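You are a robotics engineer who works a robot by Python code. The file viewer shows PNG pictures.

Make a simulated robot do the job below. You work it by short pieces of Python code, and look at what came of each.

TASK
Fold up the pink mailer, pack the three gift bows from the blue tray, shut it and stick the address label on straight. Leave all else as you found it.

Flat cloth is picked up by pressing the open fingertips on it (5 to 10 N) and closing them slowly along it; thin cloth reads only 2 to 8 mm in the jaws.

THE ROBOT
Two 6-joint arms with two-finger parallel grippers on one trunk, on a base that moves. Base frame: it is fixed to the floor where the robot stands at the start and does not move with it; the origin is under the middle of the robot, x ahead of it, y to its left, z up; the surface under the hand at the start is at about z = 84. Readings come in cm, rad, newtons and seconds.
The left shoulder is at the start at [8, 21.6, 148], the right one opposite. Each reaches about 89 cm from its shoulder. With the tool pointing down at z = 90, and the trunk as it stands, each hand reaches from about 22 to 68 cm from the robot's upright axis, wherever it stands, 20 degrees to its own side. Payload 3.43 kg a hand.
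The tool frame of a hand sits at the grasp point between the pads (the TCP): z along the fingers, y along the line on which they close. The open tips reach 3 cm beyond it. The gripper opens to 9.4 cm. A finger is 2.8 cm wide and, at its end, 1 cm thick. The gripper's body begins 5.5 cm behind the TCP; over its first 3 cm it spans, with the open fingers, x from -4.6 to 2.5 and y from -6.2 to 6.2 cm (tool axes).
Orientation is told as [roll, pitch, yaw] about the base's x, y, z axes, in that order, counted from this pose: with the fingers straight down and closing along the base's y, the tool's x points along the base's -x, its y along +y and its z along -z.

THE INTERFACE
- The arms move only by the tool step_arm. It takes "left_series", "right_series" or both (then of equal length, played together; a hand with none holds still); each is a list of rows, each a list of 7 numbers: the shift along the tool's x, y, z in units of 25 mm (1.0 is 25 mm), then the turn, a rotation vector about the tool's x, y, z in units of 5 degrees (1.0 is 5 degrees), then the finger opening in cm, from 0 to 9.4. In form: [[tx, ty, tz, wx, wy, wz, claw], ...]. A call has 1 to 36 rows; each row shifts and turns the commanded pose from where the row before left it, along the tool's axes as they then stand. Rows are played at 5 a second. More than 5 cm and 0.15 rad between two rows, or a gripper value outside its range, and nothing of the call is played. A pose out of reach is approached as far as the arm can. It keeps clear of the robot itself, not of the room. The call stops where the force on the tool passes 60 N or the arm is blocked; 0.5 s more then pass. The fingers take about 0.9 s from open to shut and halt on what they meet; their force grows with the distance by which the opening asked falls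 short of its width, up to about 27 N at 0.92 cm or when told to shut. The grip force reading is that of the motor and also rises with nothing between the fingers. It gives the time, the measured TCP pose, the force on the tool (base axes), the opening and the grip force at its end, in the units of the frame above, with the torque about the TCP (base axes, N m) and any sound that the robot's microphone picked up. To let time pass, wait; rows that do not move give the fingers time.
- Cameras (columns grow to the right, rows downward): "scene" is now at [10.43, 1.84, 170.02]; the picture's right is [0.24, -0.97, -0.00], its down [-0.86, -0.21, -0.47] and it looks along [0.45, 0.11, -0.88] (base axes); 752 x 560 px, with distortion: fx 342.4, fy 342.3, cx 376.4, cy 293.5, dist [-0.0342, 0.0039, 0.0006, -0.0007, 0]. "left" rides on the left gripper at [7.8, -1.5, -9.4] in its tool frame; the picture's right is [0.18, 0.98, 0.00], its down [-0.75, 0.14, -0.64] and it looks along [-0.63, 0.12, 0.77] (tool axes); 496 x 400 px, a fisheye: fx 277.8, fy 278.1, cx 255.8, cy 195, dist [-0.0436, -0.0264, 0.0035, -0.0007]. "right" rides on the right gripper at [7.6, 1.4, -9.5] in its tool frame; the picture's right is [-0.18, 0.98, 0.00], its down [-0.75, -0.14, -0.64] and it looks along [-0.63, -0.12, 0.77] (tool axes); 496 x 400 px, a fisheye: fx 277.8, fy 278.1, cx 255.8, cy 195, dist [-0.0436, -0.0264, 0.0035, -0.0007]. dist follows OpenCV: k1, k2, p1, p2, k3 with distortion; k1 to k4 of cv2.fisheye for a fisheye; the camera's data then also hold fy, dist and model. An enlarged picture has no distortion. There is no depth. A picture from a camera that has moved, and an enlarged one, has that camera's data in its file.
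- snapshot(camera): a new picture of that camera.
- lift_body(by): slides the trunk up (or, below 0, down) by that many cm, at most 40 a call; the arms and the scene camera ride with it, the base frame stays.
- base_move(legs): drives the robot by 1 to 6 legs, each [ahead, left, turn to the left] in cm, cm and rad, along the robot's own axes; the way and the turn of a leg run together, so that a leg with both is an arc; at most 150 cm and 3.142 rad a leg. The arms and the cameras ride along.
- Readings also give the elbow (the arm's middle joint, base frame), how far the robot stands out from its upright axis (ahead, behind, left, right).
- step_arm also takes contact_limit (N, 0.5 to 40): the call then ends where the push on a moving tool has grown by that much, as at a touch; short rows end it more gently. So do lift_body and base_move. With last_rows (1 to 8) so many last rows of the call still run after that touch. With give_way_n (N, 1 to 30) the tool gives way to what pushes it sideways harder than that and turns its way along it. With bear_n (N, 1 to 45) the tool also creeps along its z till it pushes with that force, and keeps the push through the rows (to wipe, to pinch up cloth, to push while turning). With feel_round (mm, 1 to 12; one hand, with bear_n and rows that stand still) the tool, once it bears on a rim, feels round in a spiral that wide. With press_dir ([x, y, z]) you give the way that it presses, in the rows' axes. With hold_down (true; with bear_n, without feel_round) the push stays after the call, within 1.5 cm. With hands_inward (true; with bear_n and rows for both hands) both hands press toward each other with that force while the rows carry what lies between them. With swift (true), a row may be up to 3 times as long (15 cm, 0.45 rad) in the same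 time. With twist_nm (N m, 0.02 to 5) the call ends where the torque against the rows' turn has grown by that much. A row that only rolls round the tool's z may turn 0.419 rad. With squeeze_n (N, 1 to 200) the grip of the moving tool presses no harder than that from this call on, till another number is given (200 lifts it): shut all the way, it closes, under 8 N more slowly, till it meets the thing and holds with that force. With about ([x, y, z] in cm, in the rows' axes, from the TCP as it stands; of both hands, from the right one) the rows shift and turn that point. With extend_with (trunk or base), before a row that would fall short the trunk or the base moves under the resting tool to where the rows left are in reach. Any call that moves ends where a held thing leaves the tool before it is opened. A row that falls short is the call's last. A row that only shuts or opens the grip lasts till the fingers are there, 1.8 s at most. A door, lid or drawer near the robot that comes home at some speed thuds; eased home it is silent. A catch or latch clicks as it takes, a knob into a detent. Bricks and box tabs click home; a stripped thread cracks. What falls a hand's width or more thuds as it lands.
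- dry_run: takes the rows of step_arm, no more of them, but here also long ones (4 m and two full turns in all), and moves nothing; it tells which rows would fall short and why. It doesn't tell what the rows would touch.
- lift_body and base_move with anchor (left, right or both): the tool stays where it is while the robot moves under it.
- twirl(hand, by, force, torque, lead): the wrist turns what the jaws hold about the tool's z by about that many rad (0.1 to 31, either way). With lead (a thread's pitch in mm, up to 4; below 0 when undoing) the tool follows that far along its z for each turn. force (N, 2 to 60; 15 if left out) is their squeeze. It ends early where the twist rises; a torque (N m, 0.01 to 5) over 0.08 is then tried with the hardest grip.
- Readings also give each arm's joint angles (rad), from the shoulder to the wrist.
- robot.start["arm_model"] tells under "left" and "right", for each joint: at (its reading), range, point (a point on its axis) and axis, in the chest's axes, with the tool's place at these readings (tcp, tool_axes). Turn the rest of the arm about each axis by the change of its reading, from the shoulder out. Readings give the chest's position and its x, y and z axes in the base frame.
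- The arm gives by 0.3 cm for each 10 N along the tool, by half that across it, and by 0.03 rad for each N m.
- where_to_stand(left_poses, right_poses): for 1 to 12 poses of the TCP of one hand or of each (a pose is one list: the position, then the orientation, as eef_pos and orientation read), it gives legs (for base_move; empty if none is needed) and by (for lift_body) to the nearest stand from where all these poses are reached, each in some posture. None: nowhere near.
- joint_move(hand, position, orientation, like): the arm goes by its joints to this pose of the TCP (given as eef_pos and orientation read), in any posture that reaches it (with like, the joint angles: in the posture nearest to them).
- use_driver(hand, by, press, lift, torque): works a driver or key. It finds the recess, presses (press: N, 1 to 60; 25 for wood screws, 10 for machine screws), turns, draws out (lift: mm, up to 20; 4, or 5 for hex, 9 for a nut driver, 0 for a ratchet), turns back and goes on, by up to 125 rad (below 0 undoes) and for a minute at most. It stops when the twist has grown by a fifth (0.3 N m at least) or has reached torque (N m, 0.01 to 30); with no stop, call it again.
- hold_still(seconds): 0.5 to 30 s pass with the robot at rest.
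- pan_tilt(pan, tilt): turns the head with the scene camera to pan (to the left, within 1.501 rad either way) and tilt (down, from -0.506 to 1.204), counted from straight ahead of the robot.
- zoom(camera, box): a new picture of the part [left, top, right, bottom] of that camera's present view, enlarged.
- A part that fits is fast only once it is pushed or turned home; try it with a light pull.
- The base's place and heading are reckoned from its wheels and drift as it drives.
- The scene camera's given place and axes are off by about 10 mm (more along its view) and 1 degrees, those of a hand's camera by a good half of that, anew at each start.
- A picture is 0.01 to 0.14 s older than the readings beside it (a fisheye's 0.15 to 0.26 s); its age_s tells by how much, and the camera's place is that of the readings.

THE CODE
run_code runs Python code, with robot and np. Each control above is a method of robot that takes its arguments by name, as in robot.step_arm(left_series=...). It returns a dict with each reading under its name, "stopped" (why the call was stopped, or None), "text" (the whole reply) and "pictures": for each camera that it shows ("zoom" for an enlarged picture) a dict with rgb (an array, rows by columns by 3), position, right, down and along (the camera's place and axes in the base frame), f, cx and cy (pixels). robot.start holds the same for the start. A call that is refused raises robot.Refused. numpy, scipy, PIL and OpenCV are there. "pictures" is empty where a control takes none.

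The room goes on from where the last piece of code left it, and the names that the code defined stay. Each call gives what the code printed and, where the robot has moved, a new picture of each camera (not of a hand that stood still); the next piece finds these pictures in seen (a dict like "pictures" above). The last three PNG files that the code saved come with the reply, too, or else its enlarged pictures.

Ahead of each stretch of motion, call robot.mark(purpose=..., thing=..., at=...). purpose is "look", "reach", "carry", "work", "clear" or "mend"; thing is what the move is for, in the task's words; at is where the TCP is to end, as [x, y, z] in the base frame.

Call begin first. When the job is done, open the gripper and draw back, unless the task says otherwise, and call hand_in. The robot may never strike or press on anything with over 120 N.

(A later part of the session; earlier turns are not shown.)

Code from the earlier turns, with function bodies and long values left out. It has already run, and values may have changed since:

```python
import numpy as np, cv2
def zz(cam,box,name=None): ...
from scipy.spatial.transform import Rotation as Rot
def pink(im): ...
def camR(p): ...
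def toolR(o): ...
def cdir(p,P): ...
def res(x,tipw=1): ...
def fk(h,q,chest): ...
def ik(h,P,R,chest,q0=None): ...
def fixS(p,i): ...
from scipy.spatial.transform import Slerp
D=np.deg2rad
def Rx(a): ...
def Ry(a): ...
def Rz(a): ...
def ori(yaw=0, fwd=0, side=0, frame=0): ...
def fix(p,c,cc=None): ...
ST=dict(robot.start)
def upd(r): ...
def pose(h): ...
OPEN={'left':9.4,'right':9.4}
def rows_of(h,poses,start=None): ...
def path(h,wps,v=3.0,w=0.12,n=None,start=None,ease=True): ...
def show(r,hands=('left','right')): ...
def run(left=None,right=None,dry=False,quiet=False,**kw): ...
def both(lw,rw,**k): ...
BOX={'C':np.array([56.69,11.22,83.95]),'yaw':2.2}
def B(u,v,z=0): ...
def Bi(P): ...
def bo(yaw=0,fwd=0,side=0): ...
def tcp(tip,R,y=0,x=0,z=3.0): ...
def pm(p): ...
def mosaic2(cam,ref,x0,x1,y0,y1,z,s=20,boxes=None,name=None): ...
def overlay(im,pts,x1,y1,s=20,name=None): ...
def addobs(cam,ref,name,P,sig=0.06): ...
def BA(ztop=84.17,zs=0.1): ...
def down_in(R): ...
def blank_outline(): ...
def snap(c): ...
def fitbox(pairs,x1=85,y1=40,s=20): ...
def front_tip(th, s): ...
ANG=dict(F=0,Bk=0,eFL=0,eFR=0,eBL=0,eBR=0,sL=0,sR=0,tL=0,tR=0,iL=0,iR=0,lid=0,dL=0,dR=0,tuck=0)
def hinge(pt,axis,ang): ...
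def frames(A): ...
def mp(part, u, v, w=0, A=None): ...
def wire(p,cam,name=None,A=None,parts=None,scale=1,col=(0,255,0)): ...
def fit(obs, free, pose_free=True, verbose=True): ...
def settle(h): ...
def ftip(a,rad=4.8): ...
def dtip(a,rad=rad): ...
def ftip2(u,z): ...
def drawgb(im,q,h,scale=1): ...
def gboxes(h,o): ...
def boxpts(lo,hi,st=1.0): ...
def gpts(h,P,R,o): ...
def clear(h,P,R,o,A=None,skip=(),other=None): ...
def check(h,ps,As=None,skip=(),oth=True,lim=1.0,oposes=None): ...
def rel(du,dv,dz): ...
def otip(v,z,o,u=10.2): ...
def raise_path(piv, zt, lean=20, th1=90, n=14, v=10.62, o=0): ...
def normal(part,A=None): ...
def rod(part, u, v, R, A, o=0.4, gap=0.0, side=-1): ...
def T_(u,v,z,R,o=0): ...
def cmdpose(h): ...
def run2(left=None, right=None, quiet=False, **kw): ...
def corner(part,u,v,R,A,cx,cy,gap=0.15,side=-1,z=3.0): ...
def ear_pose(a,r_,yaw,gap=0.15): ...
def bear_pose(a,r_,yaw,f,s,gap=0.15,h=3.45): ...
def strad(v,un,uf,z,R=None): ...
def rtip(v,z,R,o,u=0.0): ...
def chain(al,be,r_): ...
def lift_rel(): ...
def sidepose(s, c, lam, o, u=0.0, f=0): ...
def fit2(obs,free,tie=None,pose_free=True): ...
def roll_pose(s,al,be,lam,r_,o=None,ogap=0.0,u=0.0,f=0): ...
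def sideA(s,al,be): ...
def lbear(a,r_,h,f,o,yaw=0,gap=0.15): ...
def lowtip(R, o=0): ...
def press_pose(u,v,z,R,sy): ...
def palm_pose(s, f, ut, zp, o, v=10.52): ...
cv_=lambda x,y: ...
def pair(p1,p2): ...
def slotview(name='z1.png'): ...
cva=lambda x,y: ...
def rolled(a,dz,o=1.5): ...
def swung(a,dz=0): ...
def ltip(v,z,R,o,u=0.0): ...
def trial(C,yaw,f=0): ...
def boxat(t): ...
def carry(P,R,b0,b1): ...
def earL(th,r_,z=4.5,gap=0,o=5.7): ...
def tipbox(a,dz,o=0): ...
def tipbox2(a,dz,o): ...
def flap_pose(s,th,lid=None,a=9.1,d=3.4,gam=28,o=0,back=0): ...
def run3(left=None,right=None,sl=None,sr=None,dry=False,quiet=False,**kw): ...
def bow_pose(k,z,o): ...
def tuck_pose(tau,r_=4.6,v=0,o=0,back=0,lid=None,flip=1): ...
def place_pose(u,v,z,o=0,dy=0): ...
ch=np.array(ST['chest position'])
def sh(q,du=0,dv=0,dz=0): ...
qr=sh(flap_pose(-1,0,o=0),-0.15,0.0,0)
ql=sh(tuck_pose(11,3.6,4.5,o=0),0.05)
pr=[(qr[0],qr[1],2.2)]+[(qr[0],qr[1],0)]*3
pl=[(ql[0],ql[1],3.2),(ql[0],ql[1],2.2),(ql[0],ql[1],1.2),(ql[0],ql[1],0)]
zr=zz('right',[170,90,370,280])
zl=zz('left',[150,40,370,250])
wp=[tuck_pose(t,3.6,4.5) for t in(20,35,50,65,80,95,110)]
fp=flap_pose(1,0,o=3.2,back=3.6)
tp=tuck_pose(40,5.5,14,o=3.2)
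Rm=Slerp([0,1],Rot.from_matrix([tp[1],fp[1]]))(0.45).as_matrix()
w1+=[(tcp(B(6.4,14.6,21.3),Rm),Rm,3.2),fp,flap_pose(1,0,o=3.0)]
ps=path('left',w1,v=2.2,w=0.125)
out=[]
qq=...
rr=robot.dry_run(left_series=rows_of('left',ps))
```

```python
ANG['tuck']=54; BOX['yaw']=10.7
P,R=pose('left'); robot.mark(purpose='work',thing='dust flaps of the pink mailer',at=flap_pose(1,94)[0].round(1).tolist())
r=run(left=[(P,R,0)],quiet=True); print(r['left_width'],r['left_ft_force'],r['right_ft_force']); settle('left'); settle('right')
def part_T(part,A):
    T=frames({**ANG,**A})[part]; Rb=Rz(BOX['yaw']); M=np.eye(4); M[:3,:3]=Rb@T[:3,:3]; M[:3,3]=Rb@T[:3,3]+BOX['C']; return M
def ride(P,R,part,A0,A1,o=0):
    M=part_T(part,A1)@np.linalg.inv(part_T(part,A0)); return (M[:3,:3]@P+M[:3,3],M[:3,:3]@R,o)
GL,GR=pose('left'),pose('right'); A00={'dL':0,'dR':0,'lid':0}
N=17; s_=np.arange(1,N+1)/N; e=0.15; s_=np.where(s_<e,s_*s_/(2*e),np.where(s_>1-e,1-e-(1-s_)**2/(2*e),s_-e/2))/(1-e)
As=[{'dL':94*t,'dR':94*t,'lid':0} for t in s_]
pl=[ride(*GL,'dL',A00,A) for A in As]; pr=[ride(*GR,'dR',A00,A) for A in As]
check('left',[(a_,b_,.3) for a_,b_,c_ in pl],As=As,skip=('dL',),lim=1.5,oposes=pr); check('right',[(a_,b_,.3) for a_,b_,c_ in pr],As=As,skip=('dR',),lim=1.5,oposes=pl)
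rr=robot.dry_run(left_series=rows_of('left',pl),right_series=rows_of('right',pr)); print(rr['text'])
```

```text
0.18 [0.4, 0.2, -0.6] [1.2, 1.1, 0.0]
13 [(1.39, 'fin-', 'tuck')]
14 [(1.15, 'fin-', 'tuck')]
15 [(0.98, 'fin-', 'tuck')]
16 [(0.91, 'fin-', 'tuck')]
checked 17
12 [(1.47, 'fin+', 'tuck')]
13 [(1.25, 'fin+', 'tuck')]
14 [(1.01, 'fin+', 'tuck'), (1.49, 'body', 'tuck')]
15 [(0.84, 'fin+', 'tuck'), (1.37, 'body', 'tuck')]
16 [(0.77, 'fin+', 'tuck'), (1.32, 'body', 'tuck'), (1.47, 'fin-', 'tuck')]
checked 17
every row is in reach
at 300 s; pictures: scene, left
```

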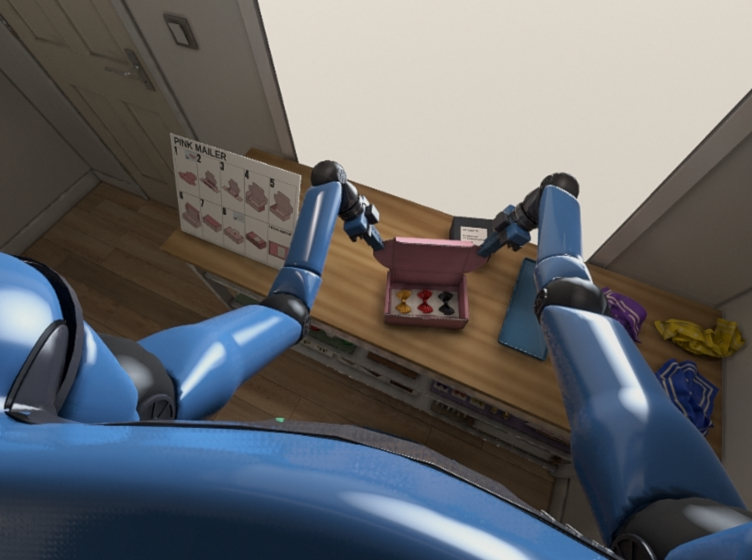

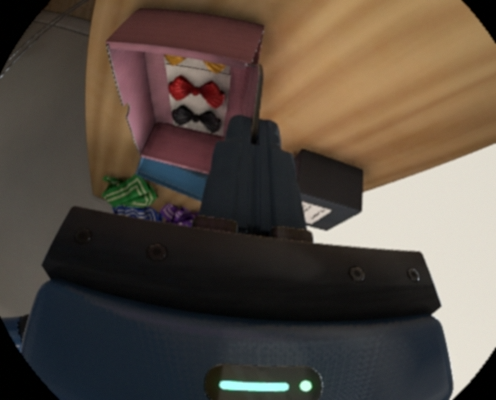

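```python
r=run(left=pl,right=pr,contact_limit=16)
pR=settle('right'); pL=settle('left'); ANG.update(dL=94,dR=94)
wire(pR,'right','z1.png',scale=2); wire(pL,'left','z2.png',scale=2); zs=zz('scene',[350,195,520,340]); wire(zs,'scene','z3.png',scale=1.3);
```

```text
stopped: None | clock 304.4 | chest z 147.08
left [56.31, 8.44, 102.52] [  0.7 -21.8  15.4] F [0.1, -1.8, 0.1] T [0.0, 0.02, -0.11] w 0.18 g 27.3
right [60.04, -9.95, 102.48] [ -0.3 -21.8   7. ] F [-0.7, 1.0, 0.3] T [0.0, 0.04, 0.12] w 0.18 g 26.9
  > left joints allow a turn about the tool's z of: [3.491, -2.443]
  > right joints allow a turn about the tool's z of: [2.793, -2.967]
  > stops so far: 1, the hardest at 72 N
at 304 s; pictures: scene, right, left, z1.png, z2.png, z3.png
```

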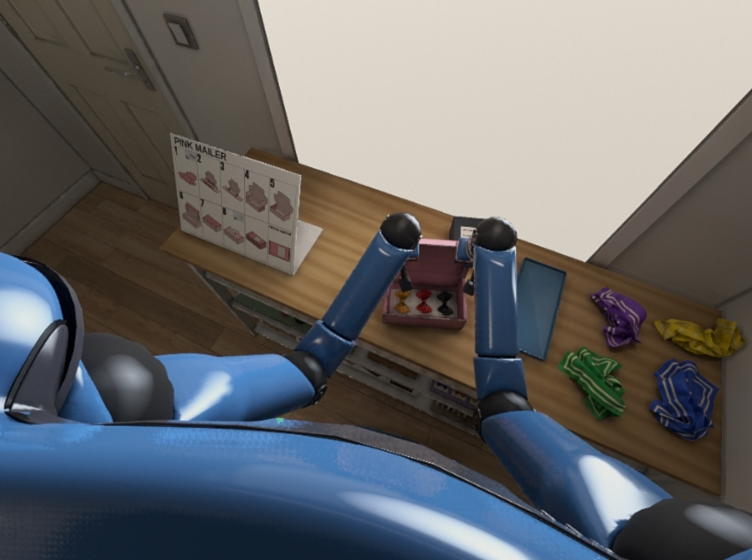

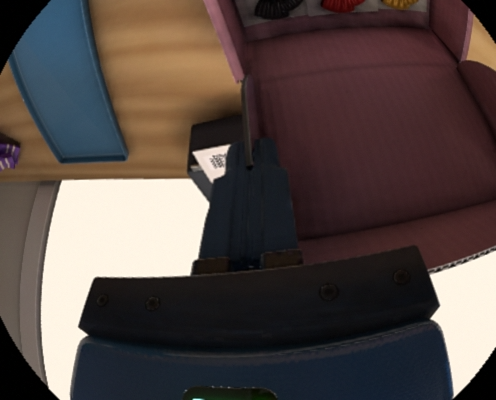

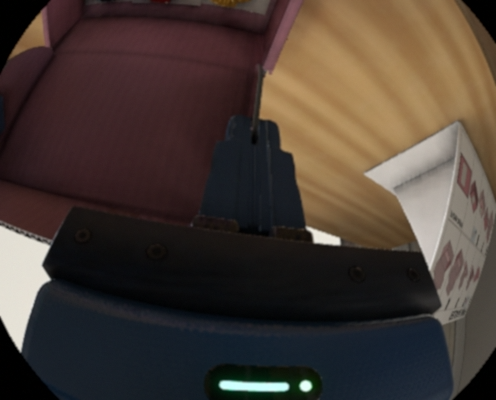

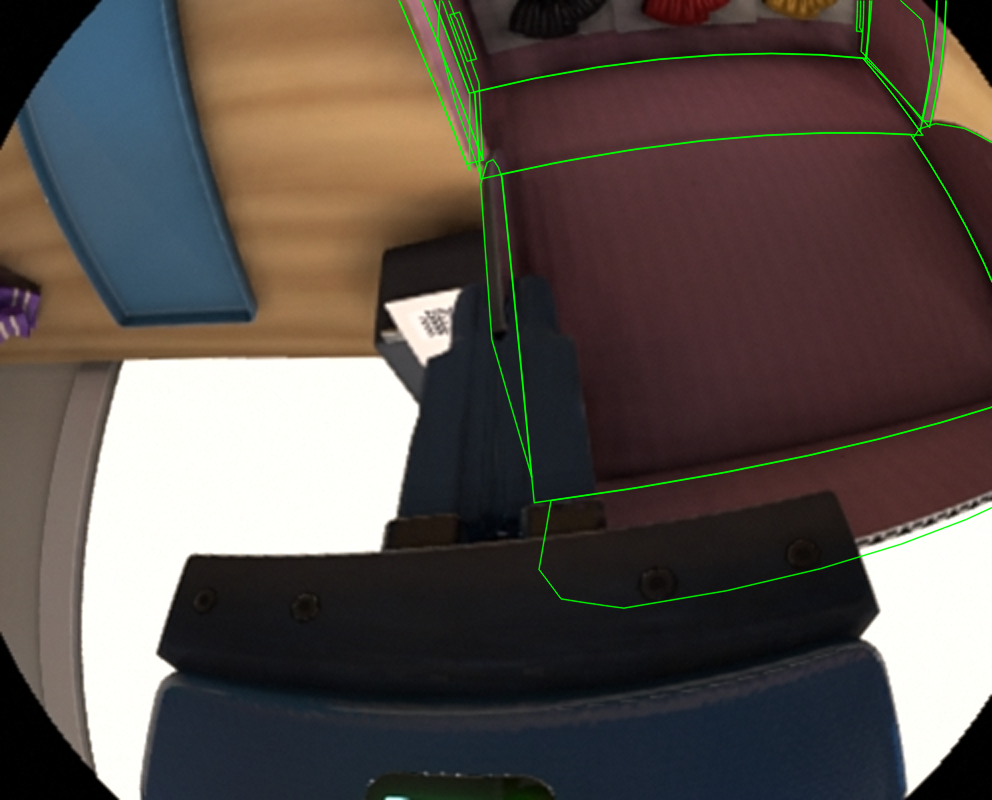

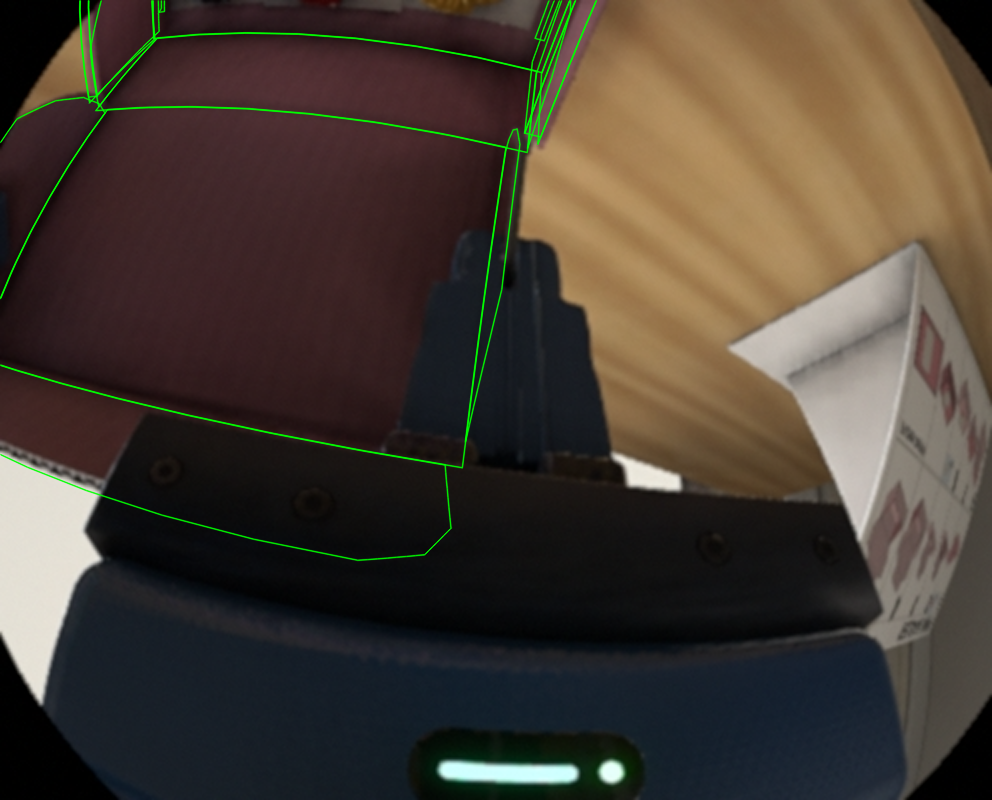

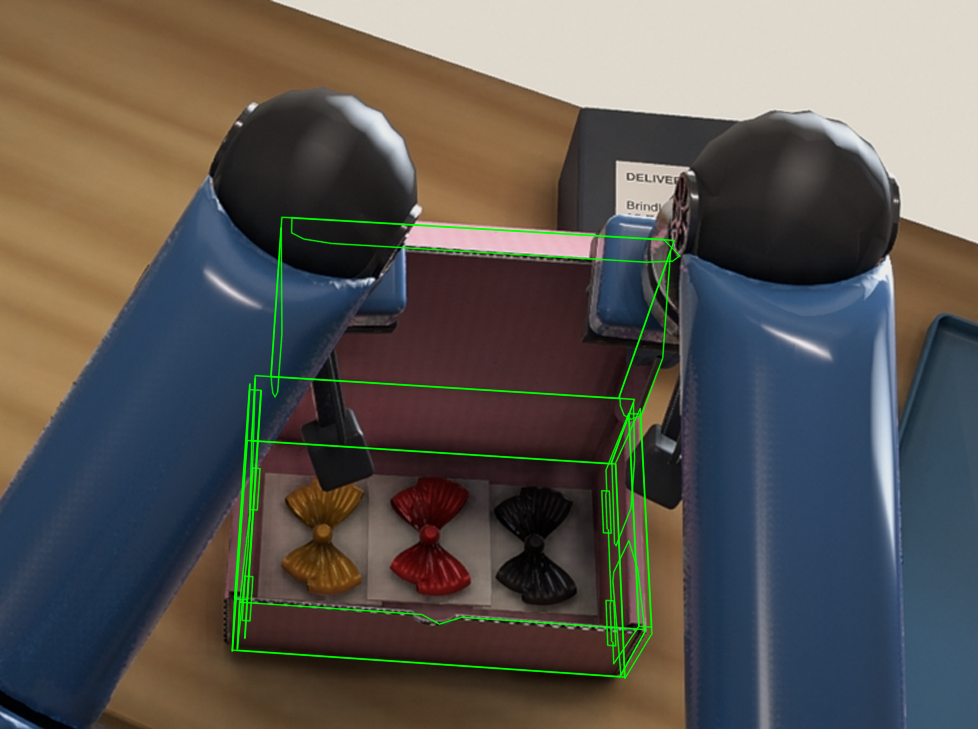

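```python
BOX['C']=BOX['C']+Rz(BOX['yaw'])@np.array([0,0.25,0])
GL,GR=pose('left'),pose('right'); A00={'Bk':83.7,'lid':0}
N=14; s_=np.arange(1,N+1)/N; e=0.18; s_=np.where(s_<e,s_*s_/(2*e),np.where(s_>1-e,1-e-(1-s_)**2/(2*e),s_-e/2))/(1-e)
tot=53.5*s_; bk=np.minimum(6.8,0.45*tot); As=[{'Bk':83.7+b_,'lid':t-b_} for t,b_ in zip(tot,bk)]
pl=[ride(*GL,'lid',A00,A) for A in As]; pr=[ride(*GR,'lid',A00,A) for A in As]
check('left',[(a_,b_,.3) for a_,b_,c_ in pl],As=As,skip=('dL','tuck','lid'),lim=2.5,oposes=pr); check('right',[(a_,b_,.3) for a_,b_,c_ in pr],As=As,skip=('dR','tuck','lid'),lim=2.5,oposes=pl)
rr=robot.dry_run(left_series=rows_of('left',pl),right_series=rows_of('right',pr)); print(rr['text'])
if 'every row' in rr['text']:
    robot.mark(purpose='work',thing='lid of the pink mailer',at=pr[-1][0].round(1).tolist())
    r=run(left=pl,right=pr,contact_limit=16)
    pR=settle('right'); pL=settle('left'); ANG.update(As[-1])
    wire(pR,'right','z1.png',scale=2); wire(pL,'left','z2.png',scale=2); zs=zz('scene',[350,215,520,350]); wire(zs,'scene','z3.png',scale=1.3);
```

```text
12 [(2.27, 'tip+', 'iL'), (2.27, 'tip+', 'tL'), (2.32, 'tip+', 'sL')]
13 [(2.11, 'tip+', 'iL'), (2.11, 'tip+', 'tL'), (2.18, 'tip+', 'sL'), (2.44, 'tip-', 'iL')]
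checked 14
12 [(2.43, 'tip-', 'iR'), (2.43, 'tip-', 'tR'), (2.44, 'tip-', 'sR')]
13 [(2.28, 'tip-', 'iR'), (2.28, 'tip-', 'tR'), (2.29, 'tip-', 'sR'), (2.49, 'tip+', 'iR')]
checked 14
every row is in reach
stopped: None | clock 310.1 | chest z 147.0
left [47.39, 6.67, 95.03] [-13.1 -74.7  27. ] F [-0.1, -1.1, -0.9] T [0.11, -0.14, -0.03] w 0.18 g 27.0
right [51.0, -11.65, 95.01] [ 10.4 -75.4  -1.6] F [0.7, 0.5, 5.3] T [-0.1, -0.16, -0.02] w 0.18 g 27.1
  > left joints allow a turn about the tool's z of: [4.712, -1.222]
  > right joints allow a turn about the tool's z of: [1.571, -4.538]
  > stops so far: 1, the hardest at 72 N
at 310 s; pictures: scene, right, left, z1.png, z2.png, z3.png
```

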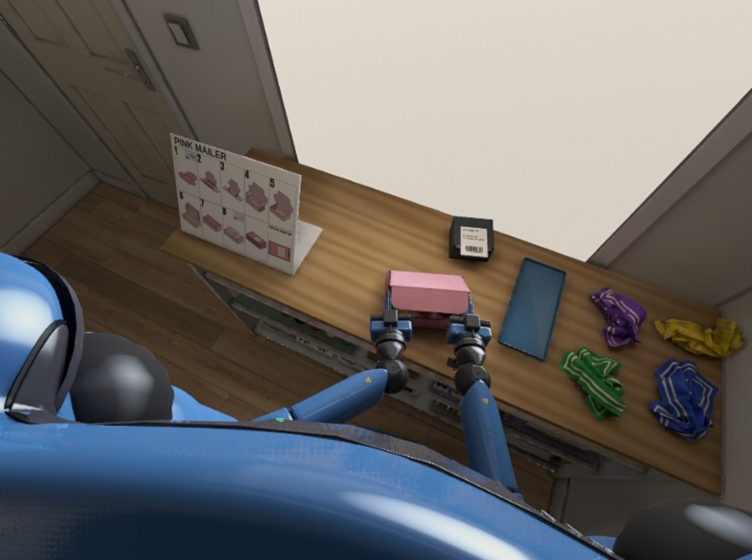

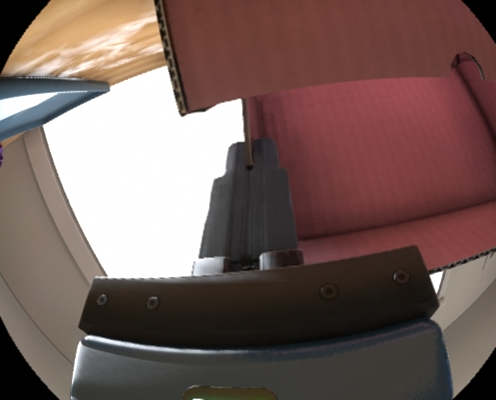

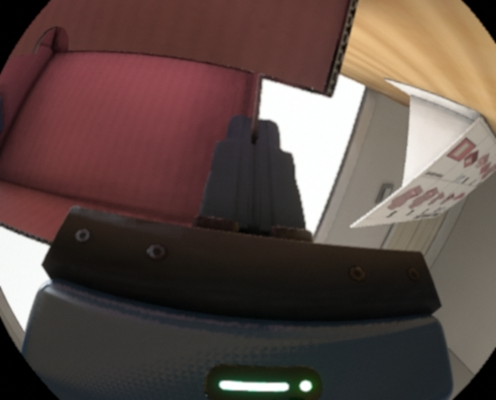

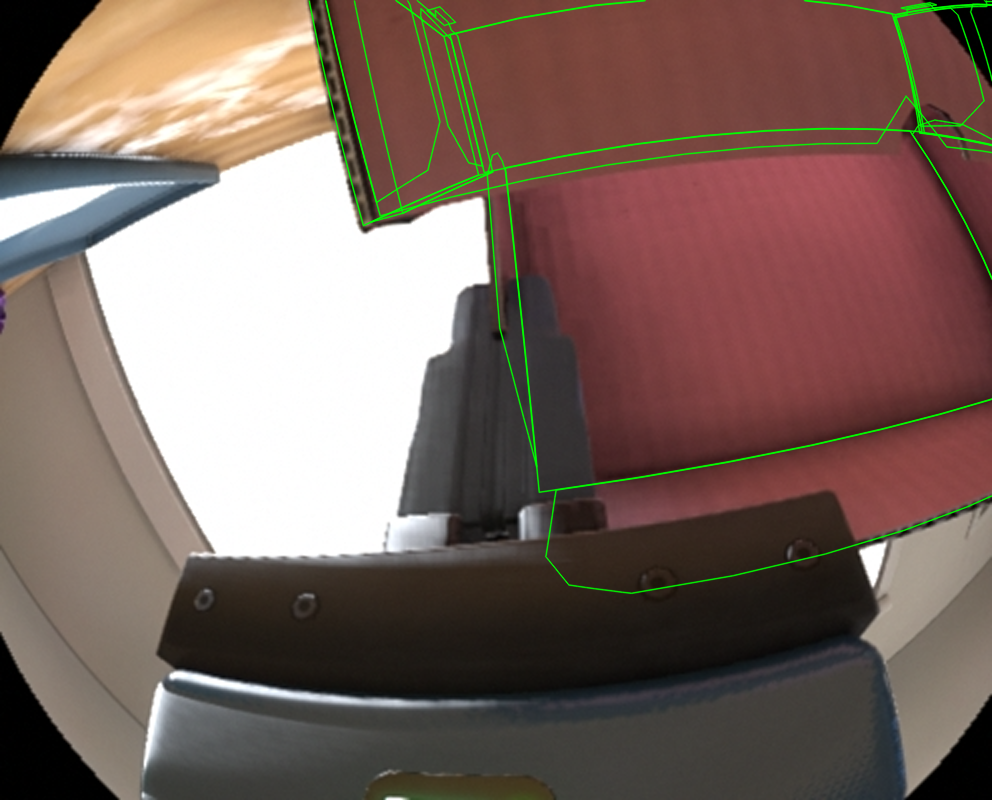

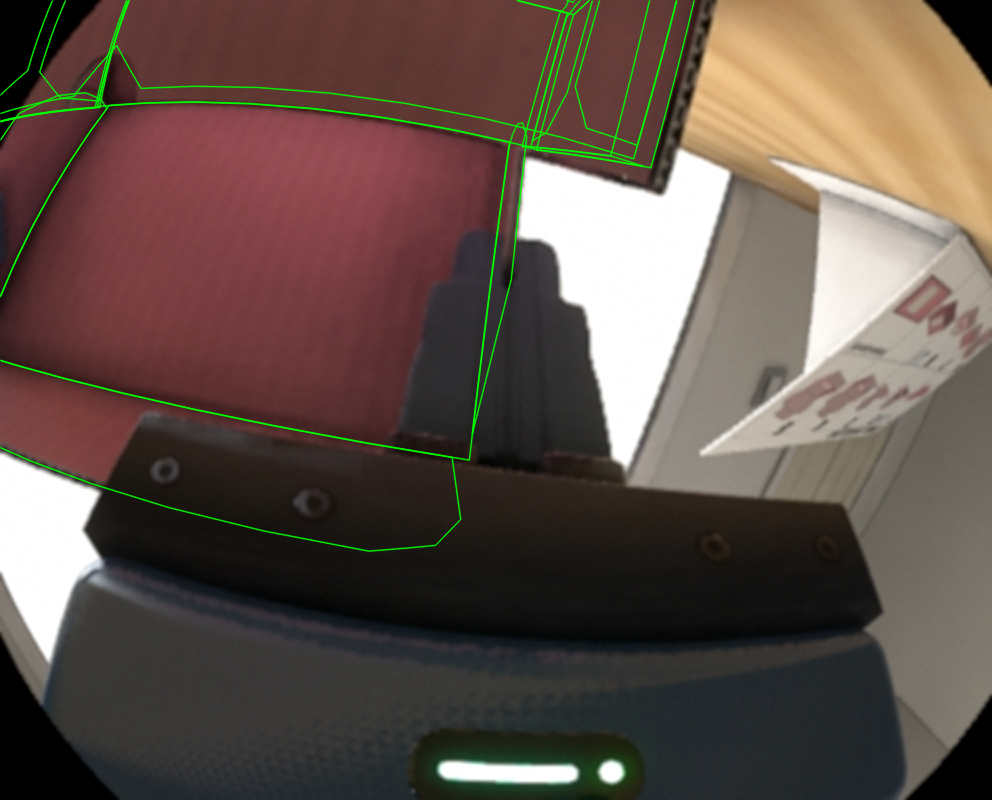

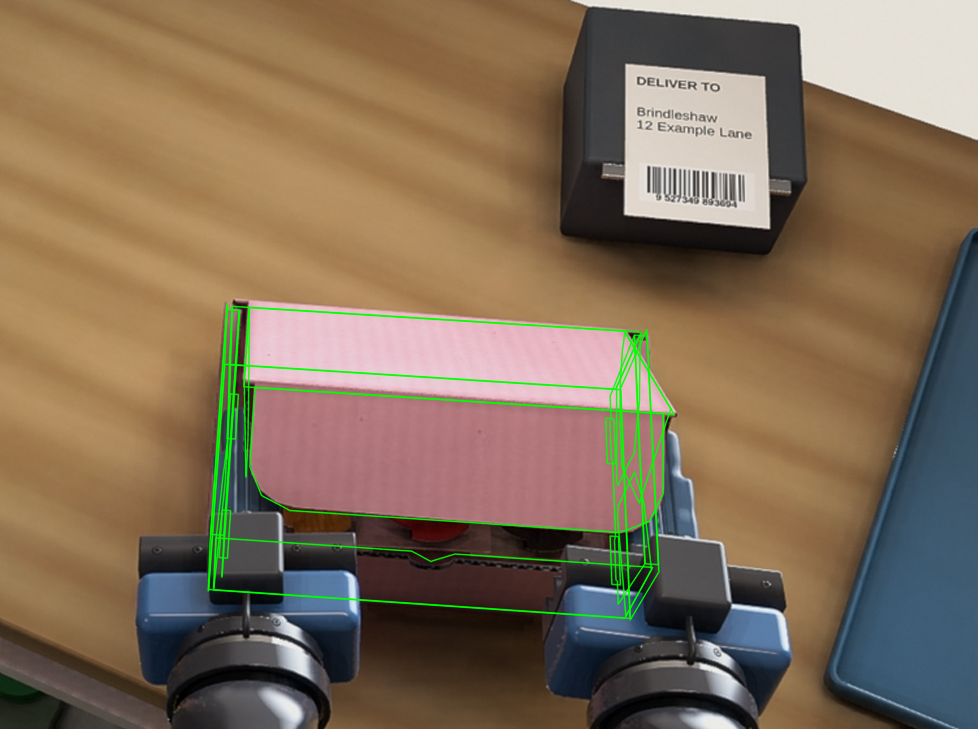

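```python
zLabS=zz('scene',[450,220,497,262],'z1.png')
sv=dict(ANG); BOX['C']=BOX['C']+Rz(BOX['yaw'])@np.array([-0.4,0.05,0]); ANG.update(Bk=86.0,lid=51.3,dL=90,dR=90,tuck=54)
def lidA(phi,tau): return {'lid':180-ANG['Bk']-phi,'tuck':tau}
def vpose(phi,tau,f=45,rE=3.3,o=None,gap=0.0,ugap=0.0,v=-1.5):
    H=np.array([6.7+6.3*np.cos(D(ANG['Bk'])),6.3*np.sin(D(ANG['Bk']))]); ah=np.array([-np.cos(D(phi)),np.sin(D(phi))]); nh=np.array([np.sin(D(phi)),np.cos(D(phi))])
    Cn=H+12.98*ah; psi=tau-phi; th=np.array([-np.cos(D(psi)),-np.sin(D(psi))]); mh=np.array([-np.sin(D(psi)),np.cos(D(psi))])
    zt=np.array([np.sin(D(f)),-np.cos(D(f))]); yt=np.array([-np.cos(D(f)),-np.sin(D(f))])
    if psi<f: K=Cn+(rE+0.55+0.4*D(f-psi))*th+(0.55+gap)*mh; E=K-0.55*yt+0.4*zt
    else: E=Cn+rE*th+(0.15+gap)*mh
    oz=(0.15+ugap-(E-H)@nh)/(-yt@nh)
    o=oz if o is None else o; E2=E-yt*o; T=(E+E2)/2-3*zt
    return (B(T[0],v,T[1]),bo(90,f,0),o),dict(oz=round(oz,2),E=E.round(2),E2=E2.round(2),ru=round(float(12.98-(E2-H)@ah),2),tip=(Cn+5.6*th+0.15*mh).round(2))
for ph,ta in[(42.7,54),(42,75),(39,97),(34,109),(25,109),(19,101)]: print(ph,ta,vpose(ph,ta)[1])
P,R=pose('right'); zt=R[:,2]; vv=Rz(BOX['yaw'])@np.array([0,1,0.])
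wr=[(P-zt*3.0-vv*0.3,R,2.0),(P-zt*4.3-vv*3.6+[0,0,0.8],R,2.2),T_(-7.5,-13,17.5,bo(35,62,0),3),T_(-7.2,-6.5,18.2,bo(78,49,0),3.6),vpose(42.7,54,o=3.7,gap=1.3)[0],vpose(42.7,54,o=3.7,gap=0.35)[0]]
OPEN['right']=2.0; pr=[(P,R,2.0)]*2+path('right',wr,v=2.0,w=0.12); OPEN['right']=0
print(len(pr)); check('right',pr[2:],lim=0.7); run(right=pr,dry=True);
wire(zs,'scene','z3.png',scale=1.3);
```

```text
42.7 54 {'oz': np.float64(2.6), 'E': array([-5.84, 14.93]), 'E2': array([-4.  , 16.77]), 'ru': -2.32, 'tip': array([-7.92, 14.14])}
42 75 {'oz': np.float64(3.28), 'E': array([-5.43, 13.39]), 'E2': array([-3.11, 15.72]), 'ru': -0.95, 'tip': array([-7.28, 12.05])}
39 97 {'oz': np.float64(3.46), 'E': array([-4.82, 11.73]), 'E2': array([-2.38, 14.18]), 'ru': 0.62, 'tip': array([-6.04,  9.78])}
34 109 {'oz': np.float64(3.38), 'E': array([-4.62, 10.39]), 'E2': array([-2.23, 12.79]), 'ru': 1.58, 'tip': array([-5.22,  8.17])}
25 109 {'oz': np.float64(3.53), 'E': array([-5.12,  8.5 ]), 'E2': array([-2.62, 11.  ]), 'ru': 2.14, 'tip': array([-5.36,  6.22])}
19 101 {'oz': np.float64(3.8), 'E': array([-5.74,  7.26]), 'E2': array([-3.05,  9.95]), 'ru': 2.15, 'tip': array([-6.06,  4.99])}
26
0 [(0.63, 'tip-', 'dR')]
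1 [(0.63, 'tip-', 'dR')]
3 [(0.68, 'fin+', 'tuck')]
23 [(0.4, 'tip+', 'tuck')]
checked 24
right hand would fall short: row 7 (row 7: the arm can't take that pose from this posture; short by 1.2 cm and 0.0 rad; another posture of the arm reaches the last pose; with extend_with the robot looks for a place from which the rows are in reach)
at 310 s; pictures: scene, z1.png, z3.png
```

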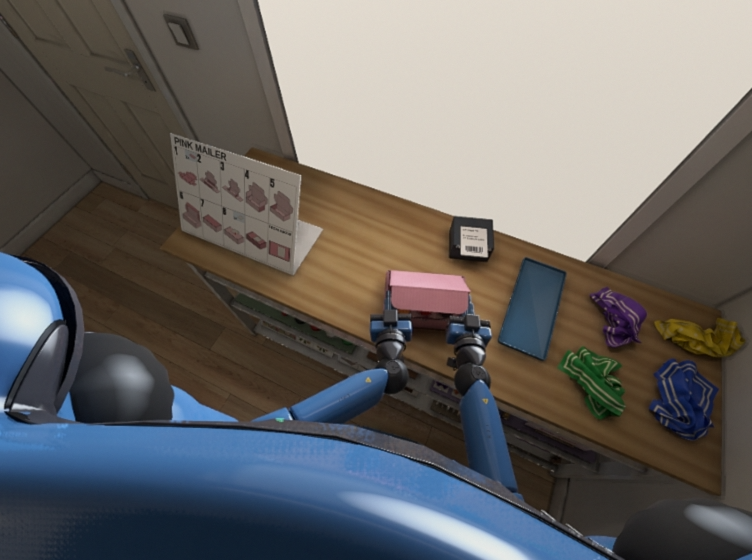

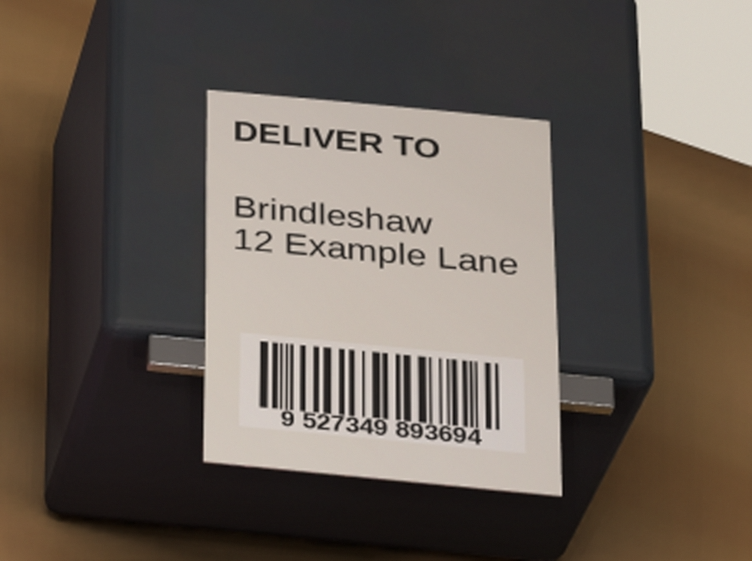

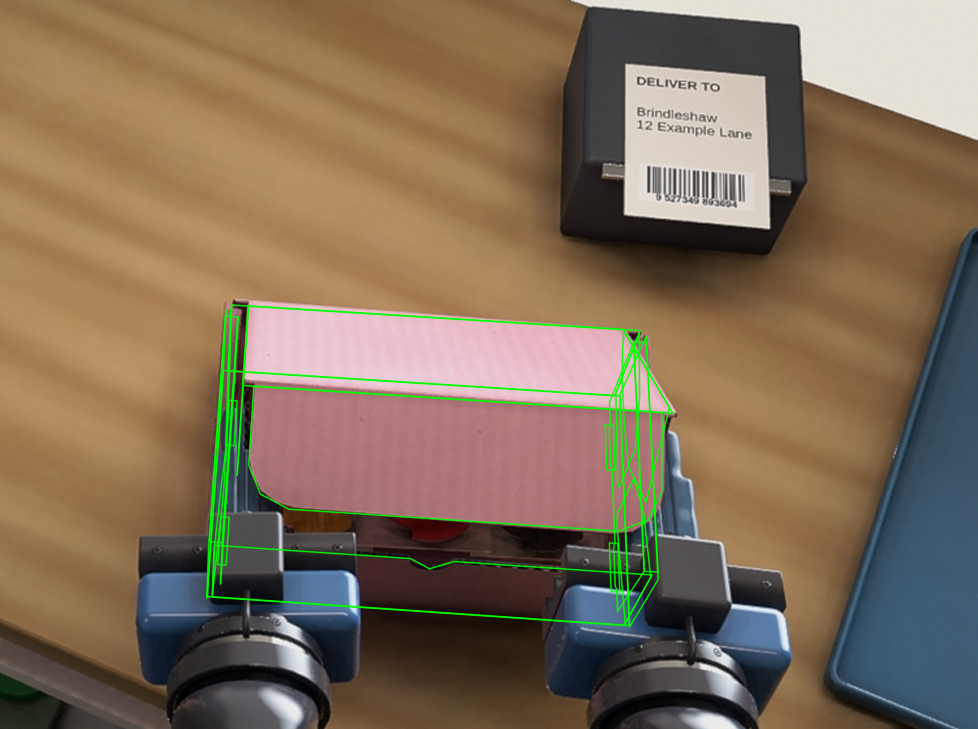

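```python
print(ST['right_joint angles'],ST['left_joint angles'])
def jpath(h,ps,step=1,q0=None):
    ch=np.array(ST['chest position']); qq=ST[h+'_joint angles'] if q0 is None else q0; out=[]
    for i,a_ in enumerate(ps):
        qq,e=ik(h,a_[0],a_[1],ch,qq)
        if i%step==0 or i==len(ps)-1: print(i,qq[[0,1,3,4,5,6]].round(2),round(float(e),1))
    return qq
jpath('right',pr);
```

```text
[-0.281, -0.257, 0.0, 1.593, -1.401, -0.12, 1.478] [-0.768, -0.162, 0.0, 1.513, -1.405, -0.972, 1.726]
0 [-0.29 -0.26  1.6  -1.42 -0.13  1.49] 0.0
1 [-0.29 -0.26  1.6  -1.42 -0.13  1.49] 0.0
2 [-0.3  -0.27  1.61 -1.42 -0.13  1.5 ] 0.0
3 [-0.3  -0.31  1.65 -1.42 -0.14  1.5 ] 0.0
4 [-0.29 -0.35  1.69 -1.38 -0.13  1.46] 0.0
5 [-0.21 -0.37  1.72 -1.   -0.06  1.06] 0.0
6 [-0.14 -0.39  1.75  0.4  -0.05 -0.36] 0.0
7 [-0.12 -0.4   1.81  0.38 -0.13 -0.44] 0.0
8 [-0.11 -0.41  1.87  0.33 -0.22 -0.49] 0.0
9 [-0.1  -0.42  1.94  0.28 -0.31 -0.54] 0.0
10 [-0.1  -0.42  2.    0.23 -0.41 -0.59] 0.0
11 [-0.1  -0.42  2.05  0.19 -0.49 -0.65] 0.0
12 [-0.1  -0.42  2.09  0.15 -0.57 -0.71] 0.0
13 [-0.11 -0.41  2.12  0.12 -0.64 -0.78] 0.0
14 [-0.11 -0.41  2.14  0.12 -0.7  -0.87] 0.0
15 [-0.14 -0.39  2.16  0.09 -0.75 -0.94] 0.0
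16 [-0.18 -0.38  2.17  0.04 -0.81 -0.99] 0.0
17 [-0.22 -0.36  2.18 -0.01 -0.87 -1.02] 0.0
18 [-0.28 -0.34  2.19 -0.07 -0.93 -1.06] 0.0
19 [-0.33 -0.32  2.19 -0.12 -0.99 -1.1 ] 0.0
20 [-0.39 -0.29  2.18 -0.17 -1.05 -1.14] 0.0
21 [-0.44 -0.25  2.16 -0.21 -1.1  -1.16] 0.0
22 [-0.5  -0.2   2.12 -0.25 -1.15 -1.17] 0.0
23 [-0.53 -0.16  2.09 -0.26 -1.18 -1.2 ] 0.0
24 [-0.53 -0.15  2.06 -0.26 -1.17 -1.22] 0.0
25 [-0.53 -0.15  2.05 -0.26 -1.16 -1.22] 0.0
at 310 s; pictures: none, as the robot has not moved
```

```python
tip=P+zt*3
R1=Rz(-1.5)@R; R2=Rz(-9)@R@Rot.from_rotvec([0,D(-3),0]).as_matrix()
if R2[2,2]>R[2,2]: R2=Rz(-9)@R@Rot.from_rotvec([0,D(3),0]).as_matrix()
wr=[(tcp(tip-zt*3.0-vv*0.3,R1),R1,2.0),(tcp(tip-zt*4.3-vv*3.8+[0,0,0.7],R2),R2,2.2),T_(-7.5,-13.3,17.5,Rz(-8)@bo(35,60,0),3),T_(-7.2,-6.5,18.2,Rz(-2)@bo(78,49,0),3.6),vpose(42.7,54,o=3.7,gap=1.3)[0],vpose(42.7,54,o=3.7,gap=0.35)[0]]
OPEN['right']=2.0; pr=[(P,R,2.0)]*2+path('right',wr,v=2.0,w=0.12); OPEN['right']=0
check('right',pr[2:],lim=0.6); jpath('right',pr,3)
rr=robot.dry_run(right_series=rows_of('right',pr,start=cmdpose('right'))); print(rr['text'])
if 'every row' in rr['text']:
    robot.mark(purpose='reach',thing='tuck flap of the pink mailer',at=pr[-1][0].round(1).tolist())
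    r=run2(right=pr)
    pR=settle('right'); pL=settle('left'); print(pose('right')[0]-pr[-1][0])
    wire(pR,'right','z1.png',scale=2); wire(pL,'left','z2.png',scale=2); zs=zz('scene',[350,215,520,350]); wire(zs,'scene','z3.png',scale=1.3);
```

```text
3 [(0.58, 'fin+', 'tuck')]
24 [(0.4, 'tip+', 'tuck')]
checked 25
0 [-0.29 -0.26  1.6  -1.42 -0.13  1.49] 0.0
3 [-0.31 -0.31  1.64 -1.44 -0.16  1.52] 0.0
6 [-0.29 -0.38  1.78 -1.09 -0.31  1.21] 0.0
9 [-0.25 -0.41  1.95 -0.48 -0.42  0.29] 0.0
12 [-0.23 -0.41  2.1  -0.26 -0.64 -0.22] 0.0
15 [-0.22 -0.39  2.16 -0.16 -0.77 -0.61] 0.0
18 [-0.3  -0.35  2.18 -0.17 -0.91 -0.87] 0.0
21 [-0.41 -0.29  2.18 -0.22 -1.07 -1.08] 0.0
24 [-0.53 -0.16  2.09 -0.26 -1.18 -1.2 ] 0.0
26 [-0.53 -0.15  2.05 -0.26 -1.16 -1.22] 0.0
every row is in reach
stopped: None | clock 315.9 | chest z 147.03
left [47.4, 6.7, 95.01] [-12.8 -74.2  26.7] F [-0.1, 1.7, -0.6] T [0.04, 0.14, 0.0] w 0.18 g 27.3
right [48.04, -4.06, 102.82] [-4.460e+01 -1.000e-01  1.004e+02] F [0.0, -0.1, 0.3] T [-0.01, 0.02, 0.02] w 3.67 g 0.0
  > right joints allow a turn about the tool's z of: [4.189, -1.745]
  > stops so far: 1, the hardest at 72 N
[ 0.16836069 -0.17429002 -0.11176015]
at 316 s; pictures: scene, right, z1.png, z2.png, z3.png
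```

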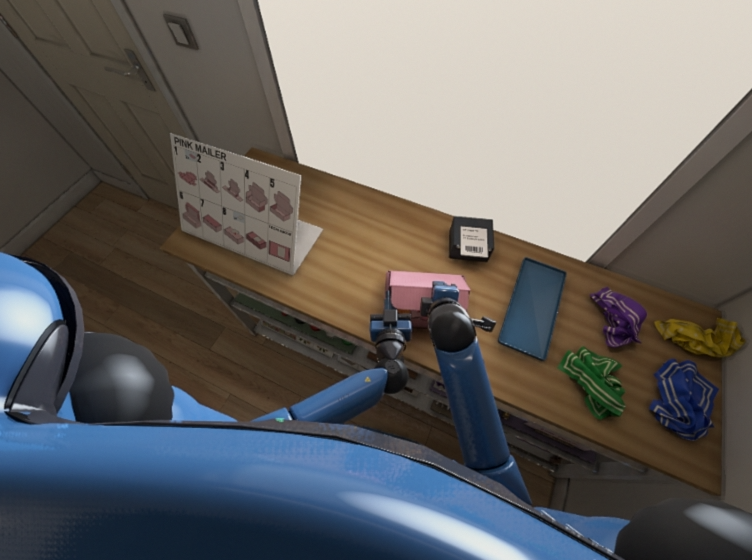

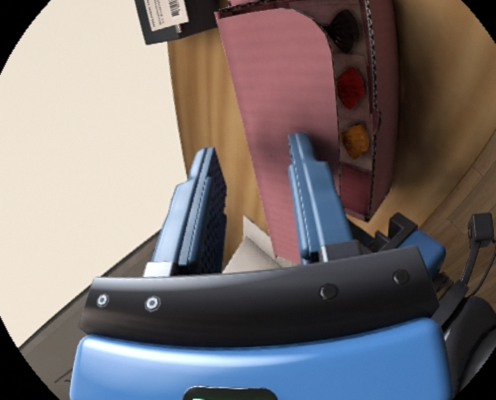

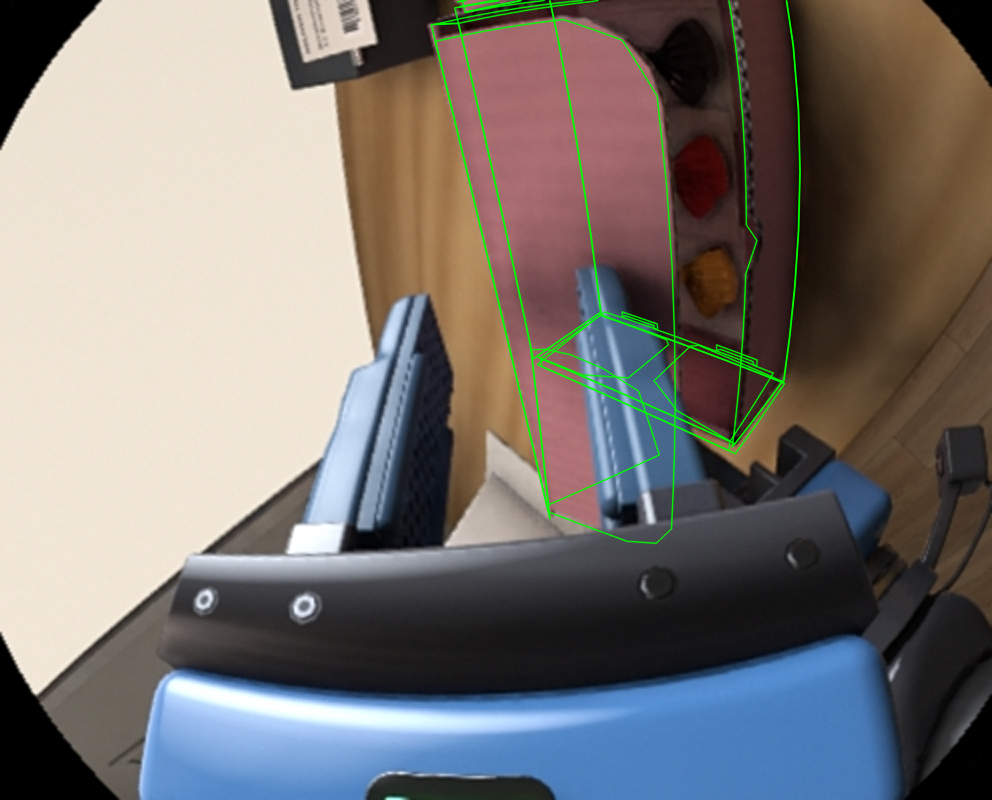

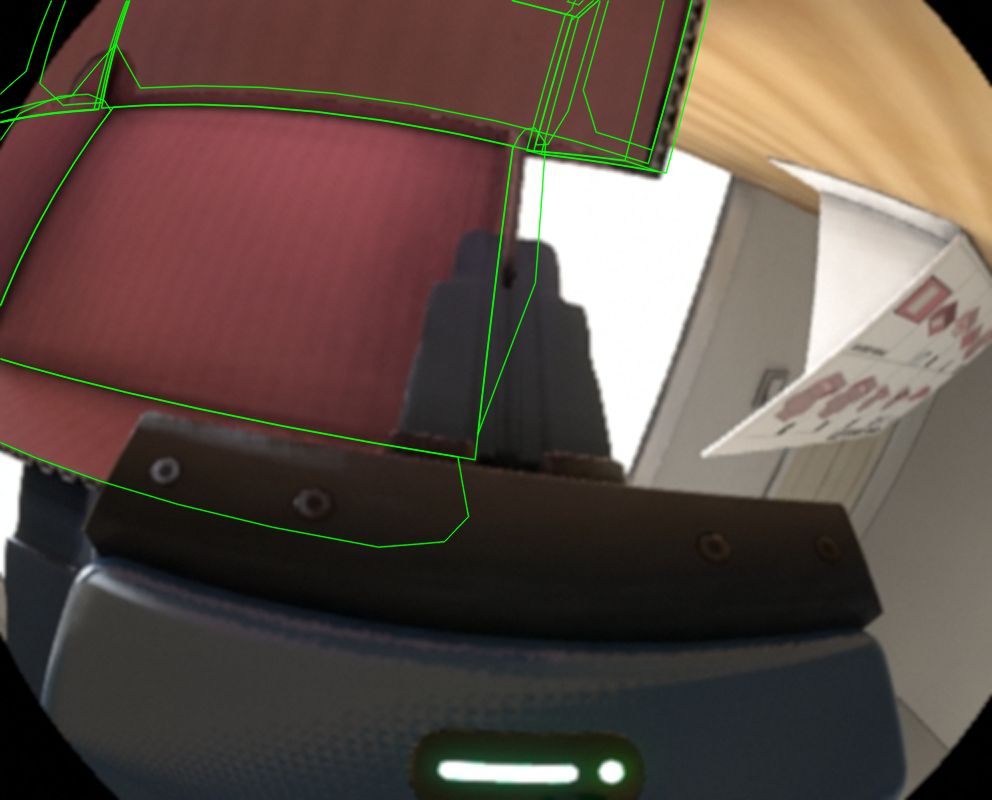

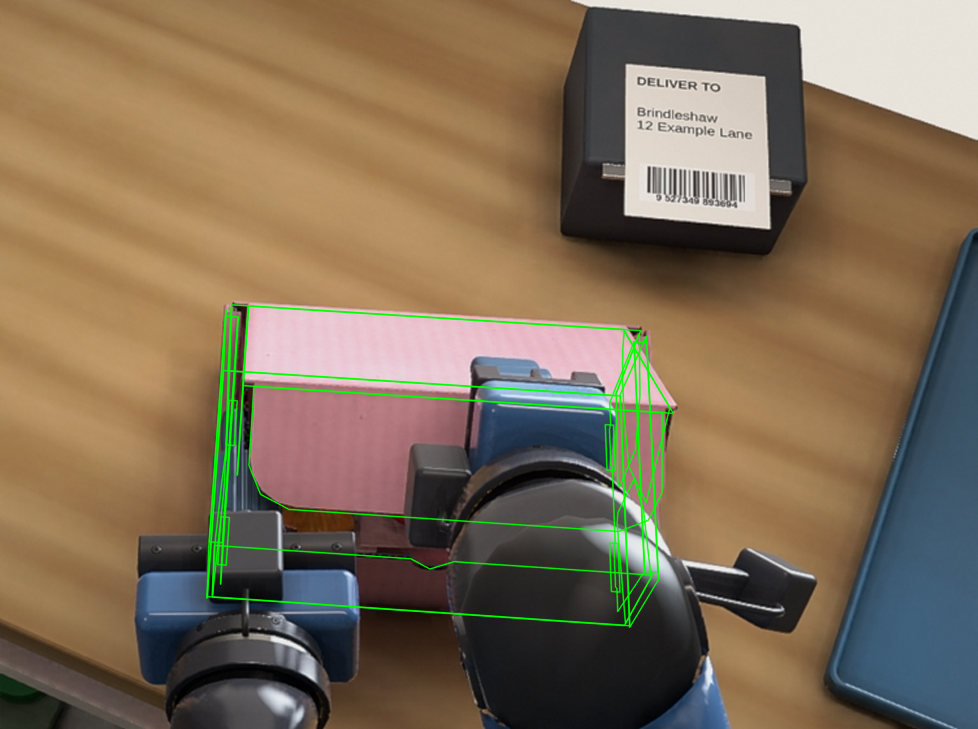

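```python
ch=np.array(ST['chest position']); oth=gpts('right',*pose('right'),3.7)
def brace(f,side,z=3.2,v=-1.0,gap=0.1,du=0):
    R=bo(-90,f,side); h=6.2-z
    u=7.3+gap+1.55/np.cos(D(f))+h*np.tan(D(f))+du
    return T_(u,v-h*np.tan(D(-side)),z,R,0)
for f in(0,6,12):
    for side in(-15,-25,-35):
        P,R,o=brace(f,side); q,e=ik('left',P,R,ch,[-0.3,0.6,0,0.9,0.3,-1.5,-1.2]); print(f,side,q[[0,1,3,4,5,6]].round(2),round(float(e),1),clear('left',P,R,0.1,other=oth)[:4:1][-3:],[x for x in clear('left',P,R,0.1,other=oth) if x[1][:4]=='body'][:1])
```

```text
0 -15 [-0.31  0.75  0.53  0.25 -1.16 -1.17] 0.0 [(0.06, 'fin-', 'lid'), (0.91, 'tip-', 'Bk'), (1.0, 'tip-', 'lid')] [(1.21, 'body', 'lid')]
0 -25 [-0.26  0.68  0.6   0.44 -1.12 -1.29] 0.0 [(0.06, 'fin-', 'lid'), (0.58, 'body', 'lid'), (0.89, 'tip-', 'Bk')] [(0.58, 'body', 'lid')]
0 -35 [-0.21  0.67  0.56  0.65 -1.06 -1.46] 0.0 [(0.06, 'fin-', 'Bk'), (0.06, 'fin-', 'lid'), (0.47, 'cam', 'dL')] [(-0.15, 'body', 'lid')]
6 -15 [-0.33  0.63  0.74  0.19 -1.15 -1.1 ] 0.0 [(0.0, 'fin-', 'lid'), (0.48, 'body', 'lid'), (1.01, 'tip-', 'Bk')] [(0.48, 'body', 'lid')]
6 -25 [-0.27  0.58  0.78  0.38 -1.09 -1.22] 0.0 [(-0.05, 'fin-', 'lid'), (0.01, 'body', 'lid'), (1.0, 'tip-', 'Bk')] [(0.01, 'body', 'lid')]
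6 -35 [-0.22  0.56  0.76  0.6  -1.02 -1.37] 0.0 [(-0.22, 'cam', 'lid'), (-0.21, 'cam', 'dL'), (-0.1, 'fin-', 'Bk')] [(-0.4, 'body', 'lid')]
12 -15 [-0.35  0.55  0.86  0.13 -1.1  -1.05] 0.0 [(-0.05, 'fin-', 'Bk'), (-0.05, 'fin-', 'lid'), (1.13, 'tip-', 'Bk')] [(-0.11, 'body', 'lid')]
12 -25 [-0.29  0.5   0.9   0.32 -1.03 -1.16] 0.0 [(-0.14, 'fin-', 'lid'), (-0.13, 'fin-', 'Bk'), (0.19, 'cam', 'dL')] [(-0.52, 'body', 'lid')]
12 -35 [-0.25  0.48  0.88  0.55 -0.95 -1.31] 0.0 [(-0.8, 'cam', 'dL'), (-0.79, 'cam', 'lid'), (-0.29, 'brk', 'lid')] [(-0.93, 'body', 'lid')]
at 316 s; pictures: none, as the robot has not moved
```

```python
P,R=pose('left'); zt=R[:,2]; tip=P+zt*3; qb=brace(0,-13,z=3.8,gap=0.25)
wl=[(P-zt*2.8+vv*0.3,R,2.0),(P-zt*3.8+vv*3.8+[0,0,0.8],R,2.0),T_(-3.5,15.5,13,bo(-20,52,-4),1.0),T_(5,13.5,12.5,bo(-60,24,-14),0),T_(10.2,5.5,10.0,bo(-87,3,-16),0),sh(qb,0.7,0.9,3.2),qb]
OPEN['left']=2.0; pl=[(P,R,2.0)]*2+path('left',wl,v=2.8,w=0.125); OPEN['left']=0
print(len(pl)); check('left',[(a_,b_,max(.1,c_)) for a_,b_,c_ in pl[4:]],lim=1.0); jpath('left',pl,4)
rr=robot.dry_run(left_series=rows_of('left',pl)); print(rr['text'])
```

```text
29
0 [(0.56, 'fin-', 'tuck'), (0.93, 'tip-', 'tuck')]
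23 [(0.34, 'fin-', 'Bk'), (0.34, 'fin-', 'lid')]
24 [(0.21, 'fin-', 'Bk'), (0.21, 'fin-', 'lid')]
checked 25
0 [-0.77 -0.16  1.52 -1.39 -0.98  1.71] 0.0
4 [-0.85 -0.25  1.63 -1.37 -1.06  1.7 ] 0.0
8 [-0.59 -0.37  1.95 -0.89 -0.87  0.96] 0.0
12 [-0.34 -0.26  2.02 -0.29 -1.02  0.06] 0.0
16 [-0.17  0.01  1.86  0.04 -1.33 -0.55] 0.0
20 [-0.13  0.32  1.49  0.19 -1.5  -0.94] 0.0
24 [-0.25  0.61  0.96  0.22 -1.44 -1.13] 0.0
28 [-0.31  0.75  0.54  0.21 -1.19 -1.14] 0.0
every row is in reach
at 316 s; pictures: scene
```

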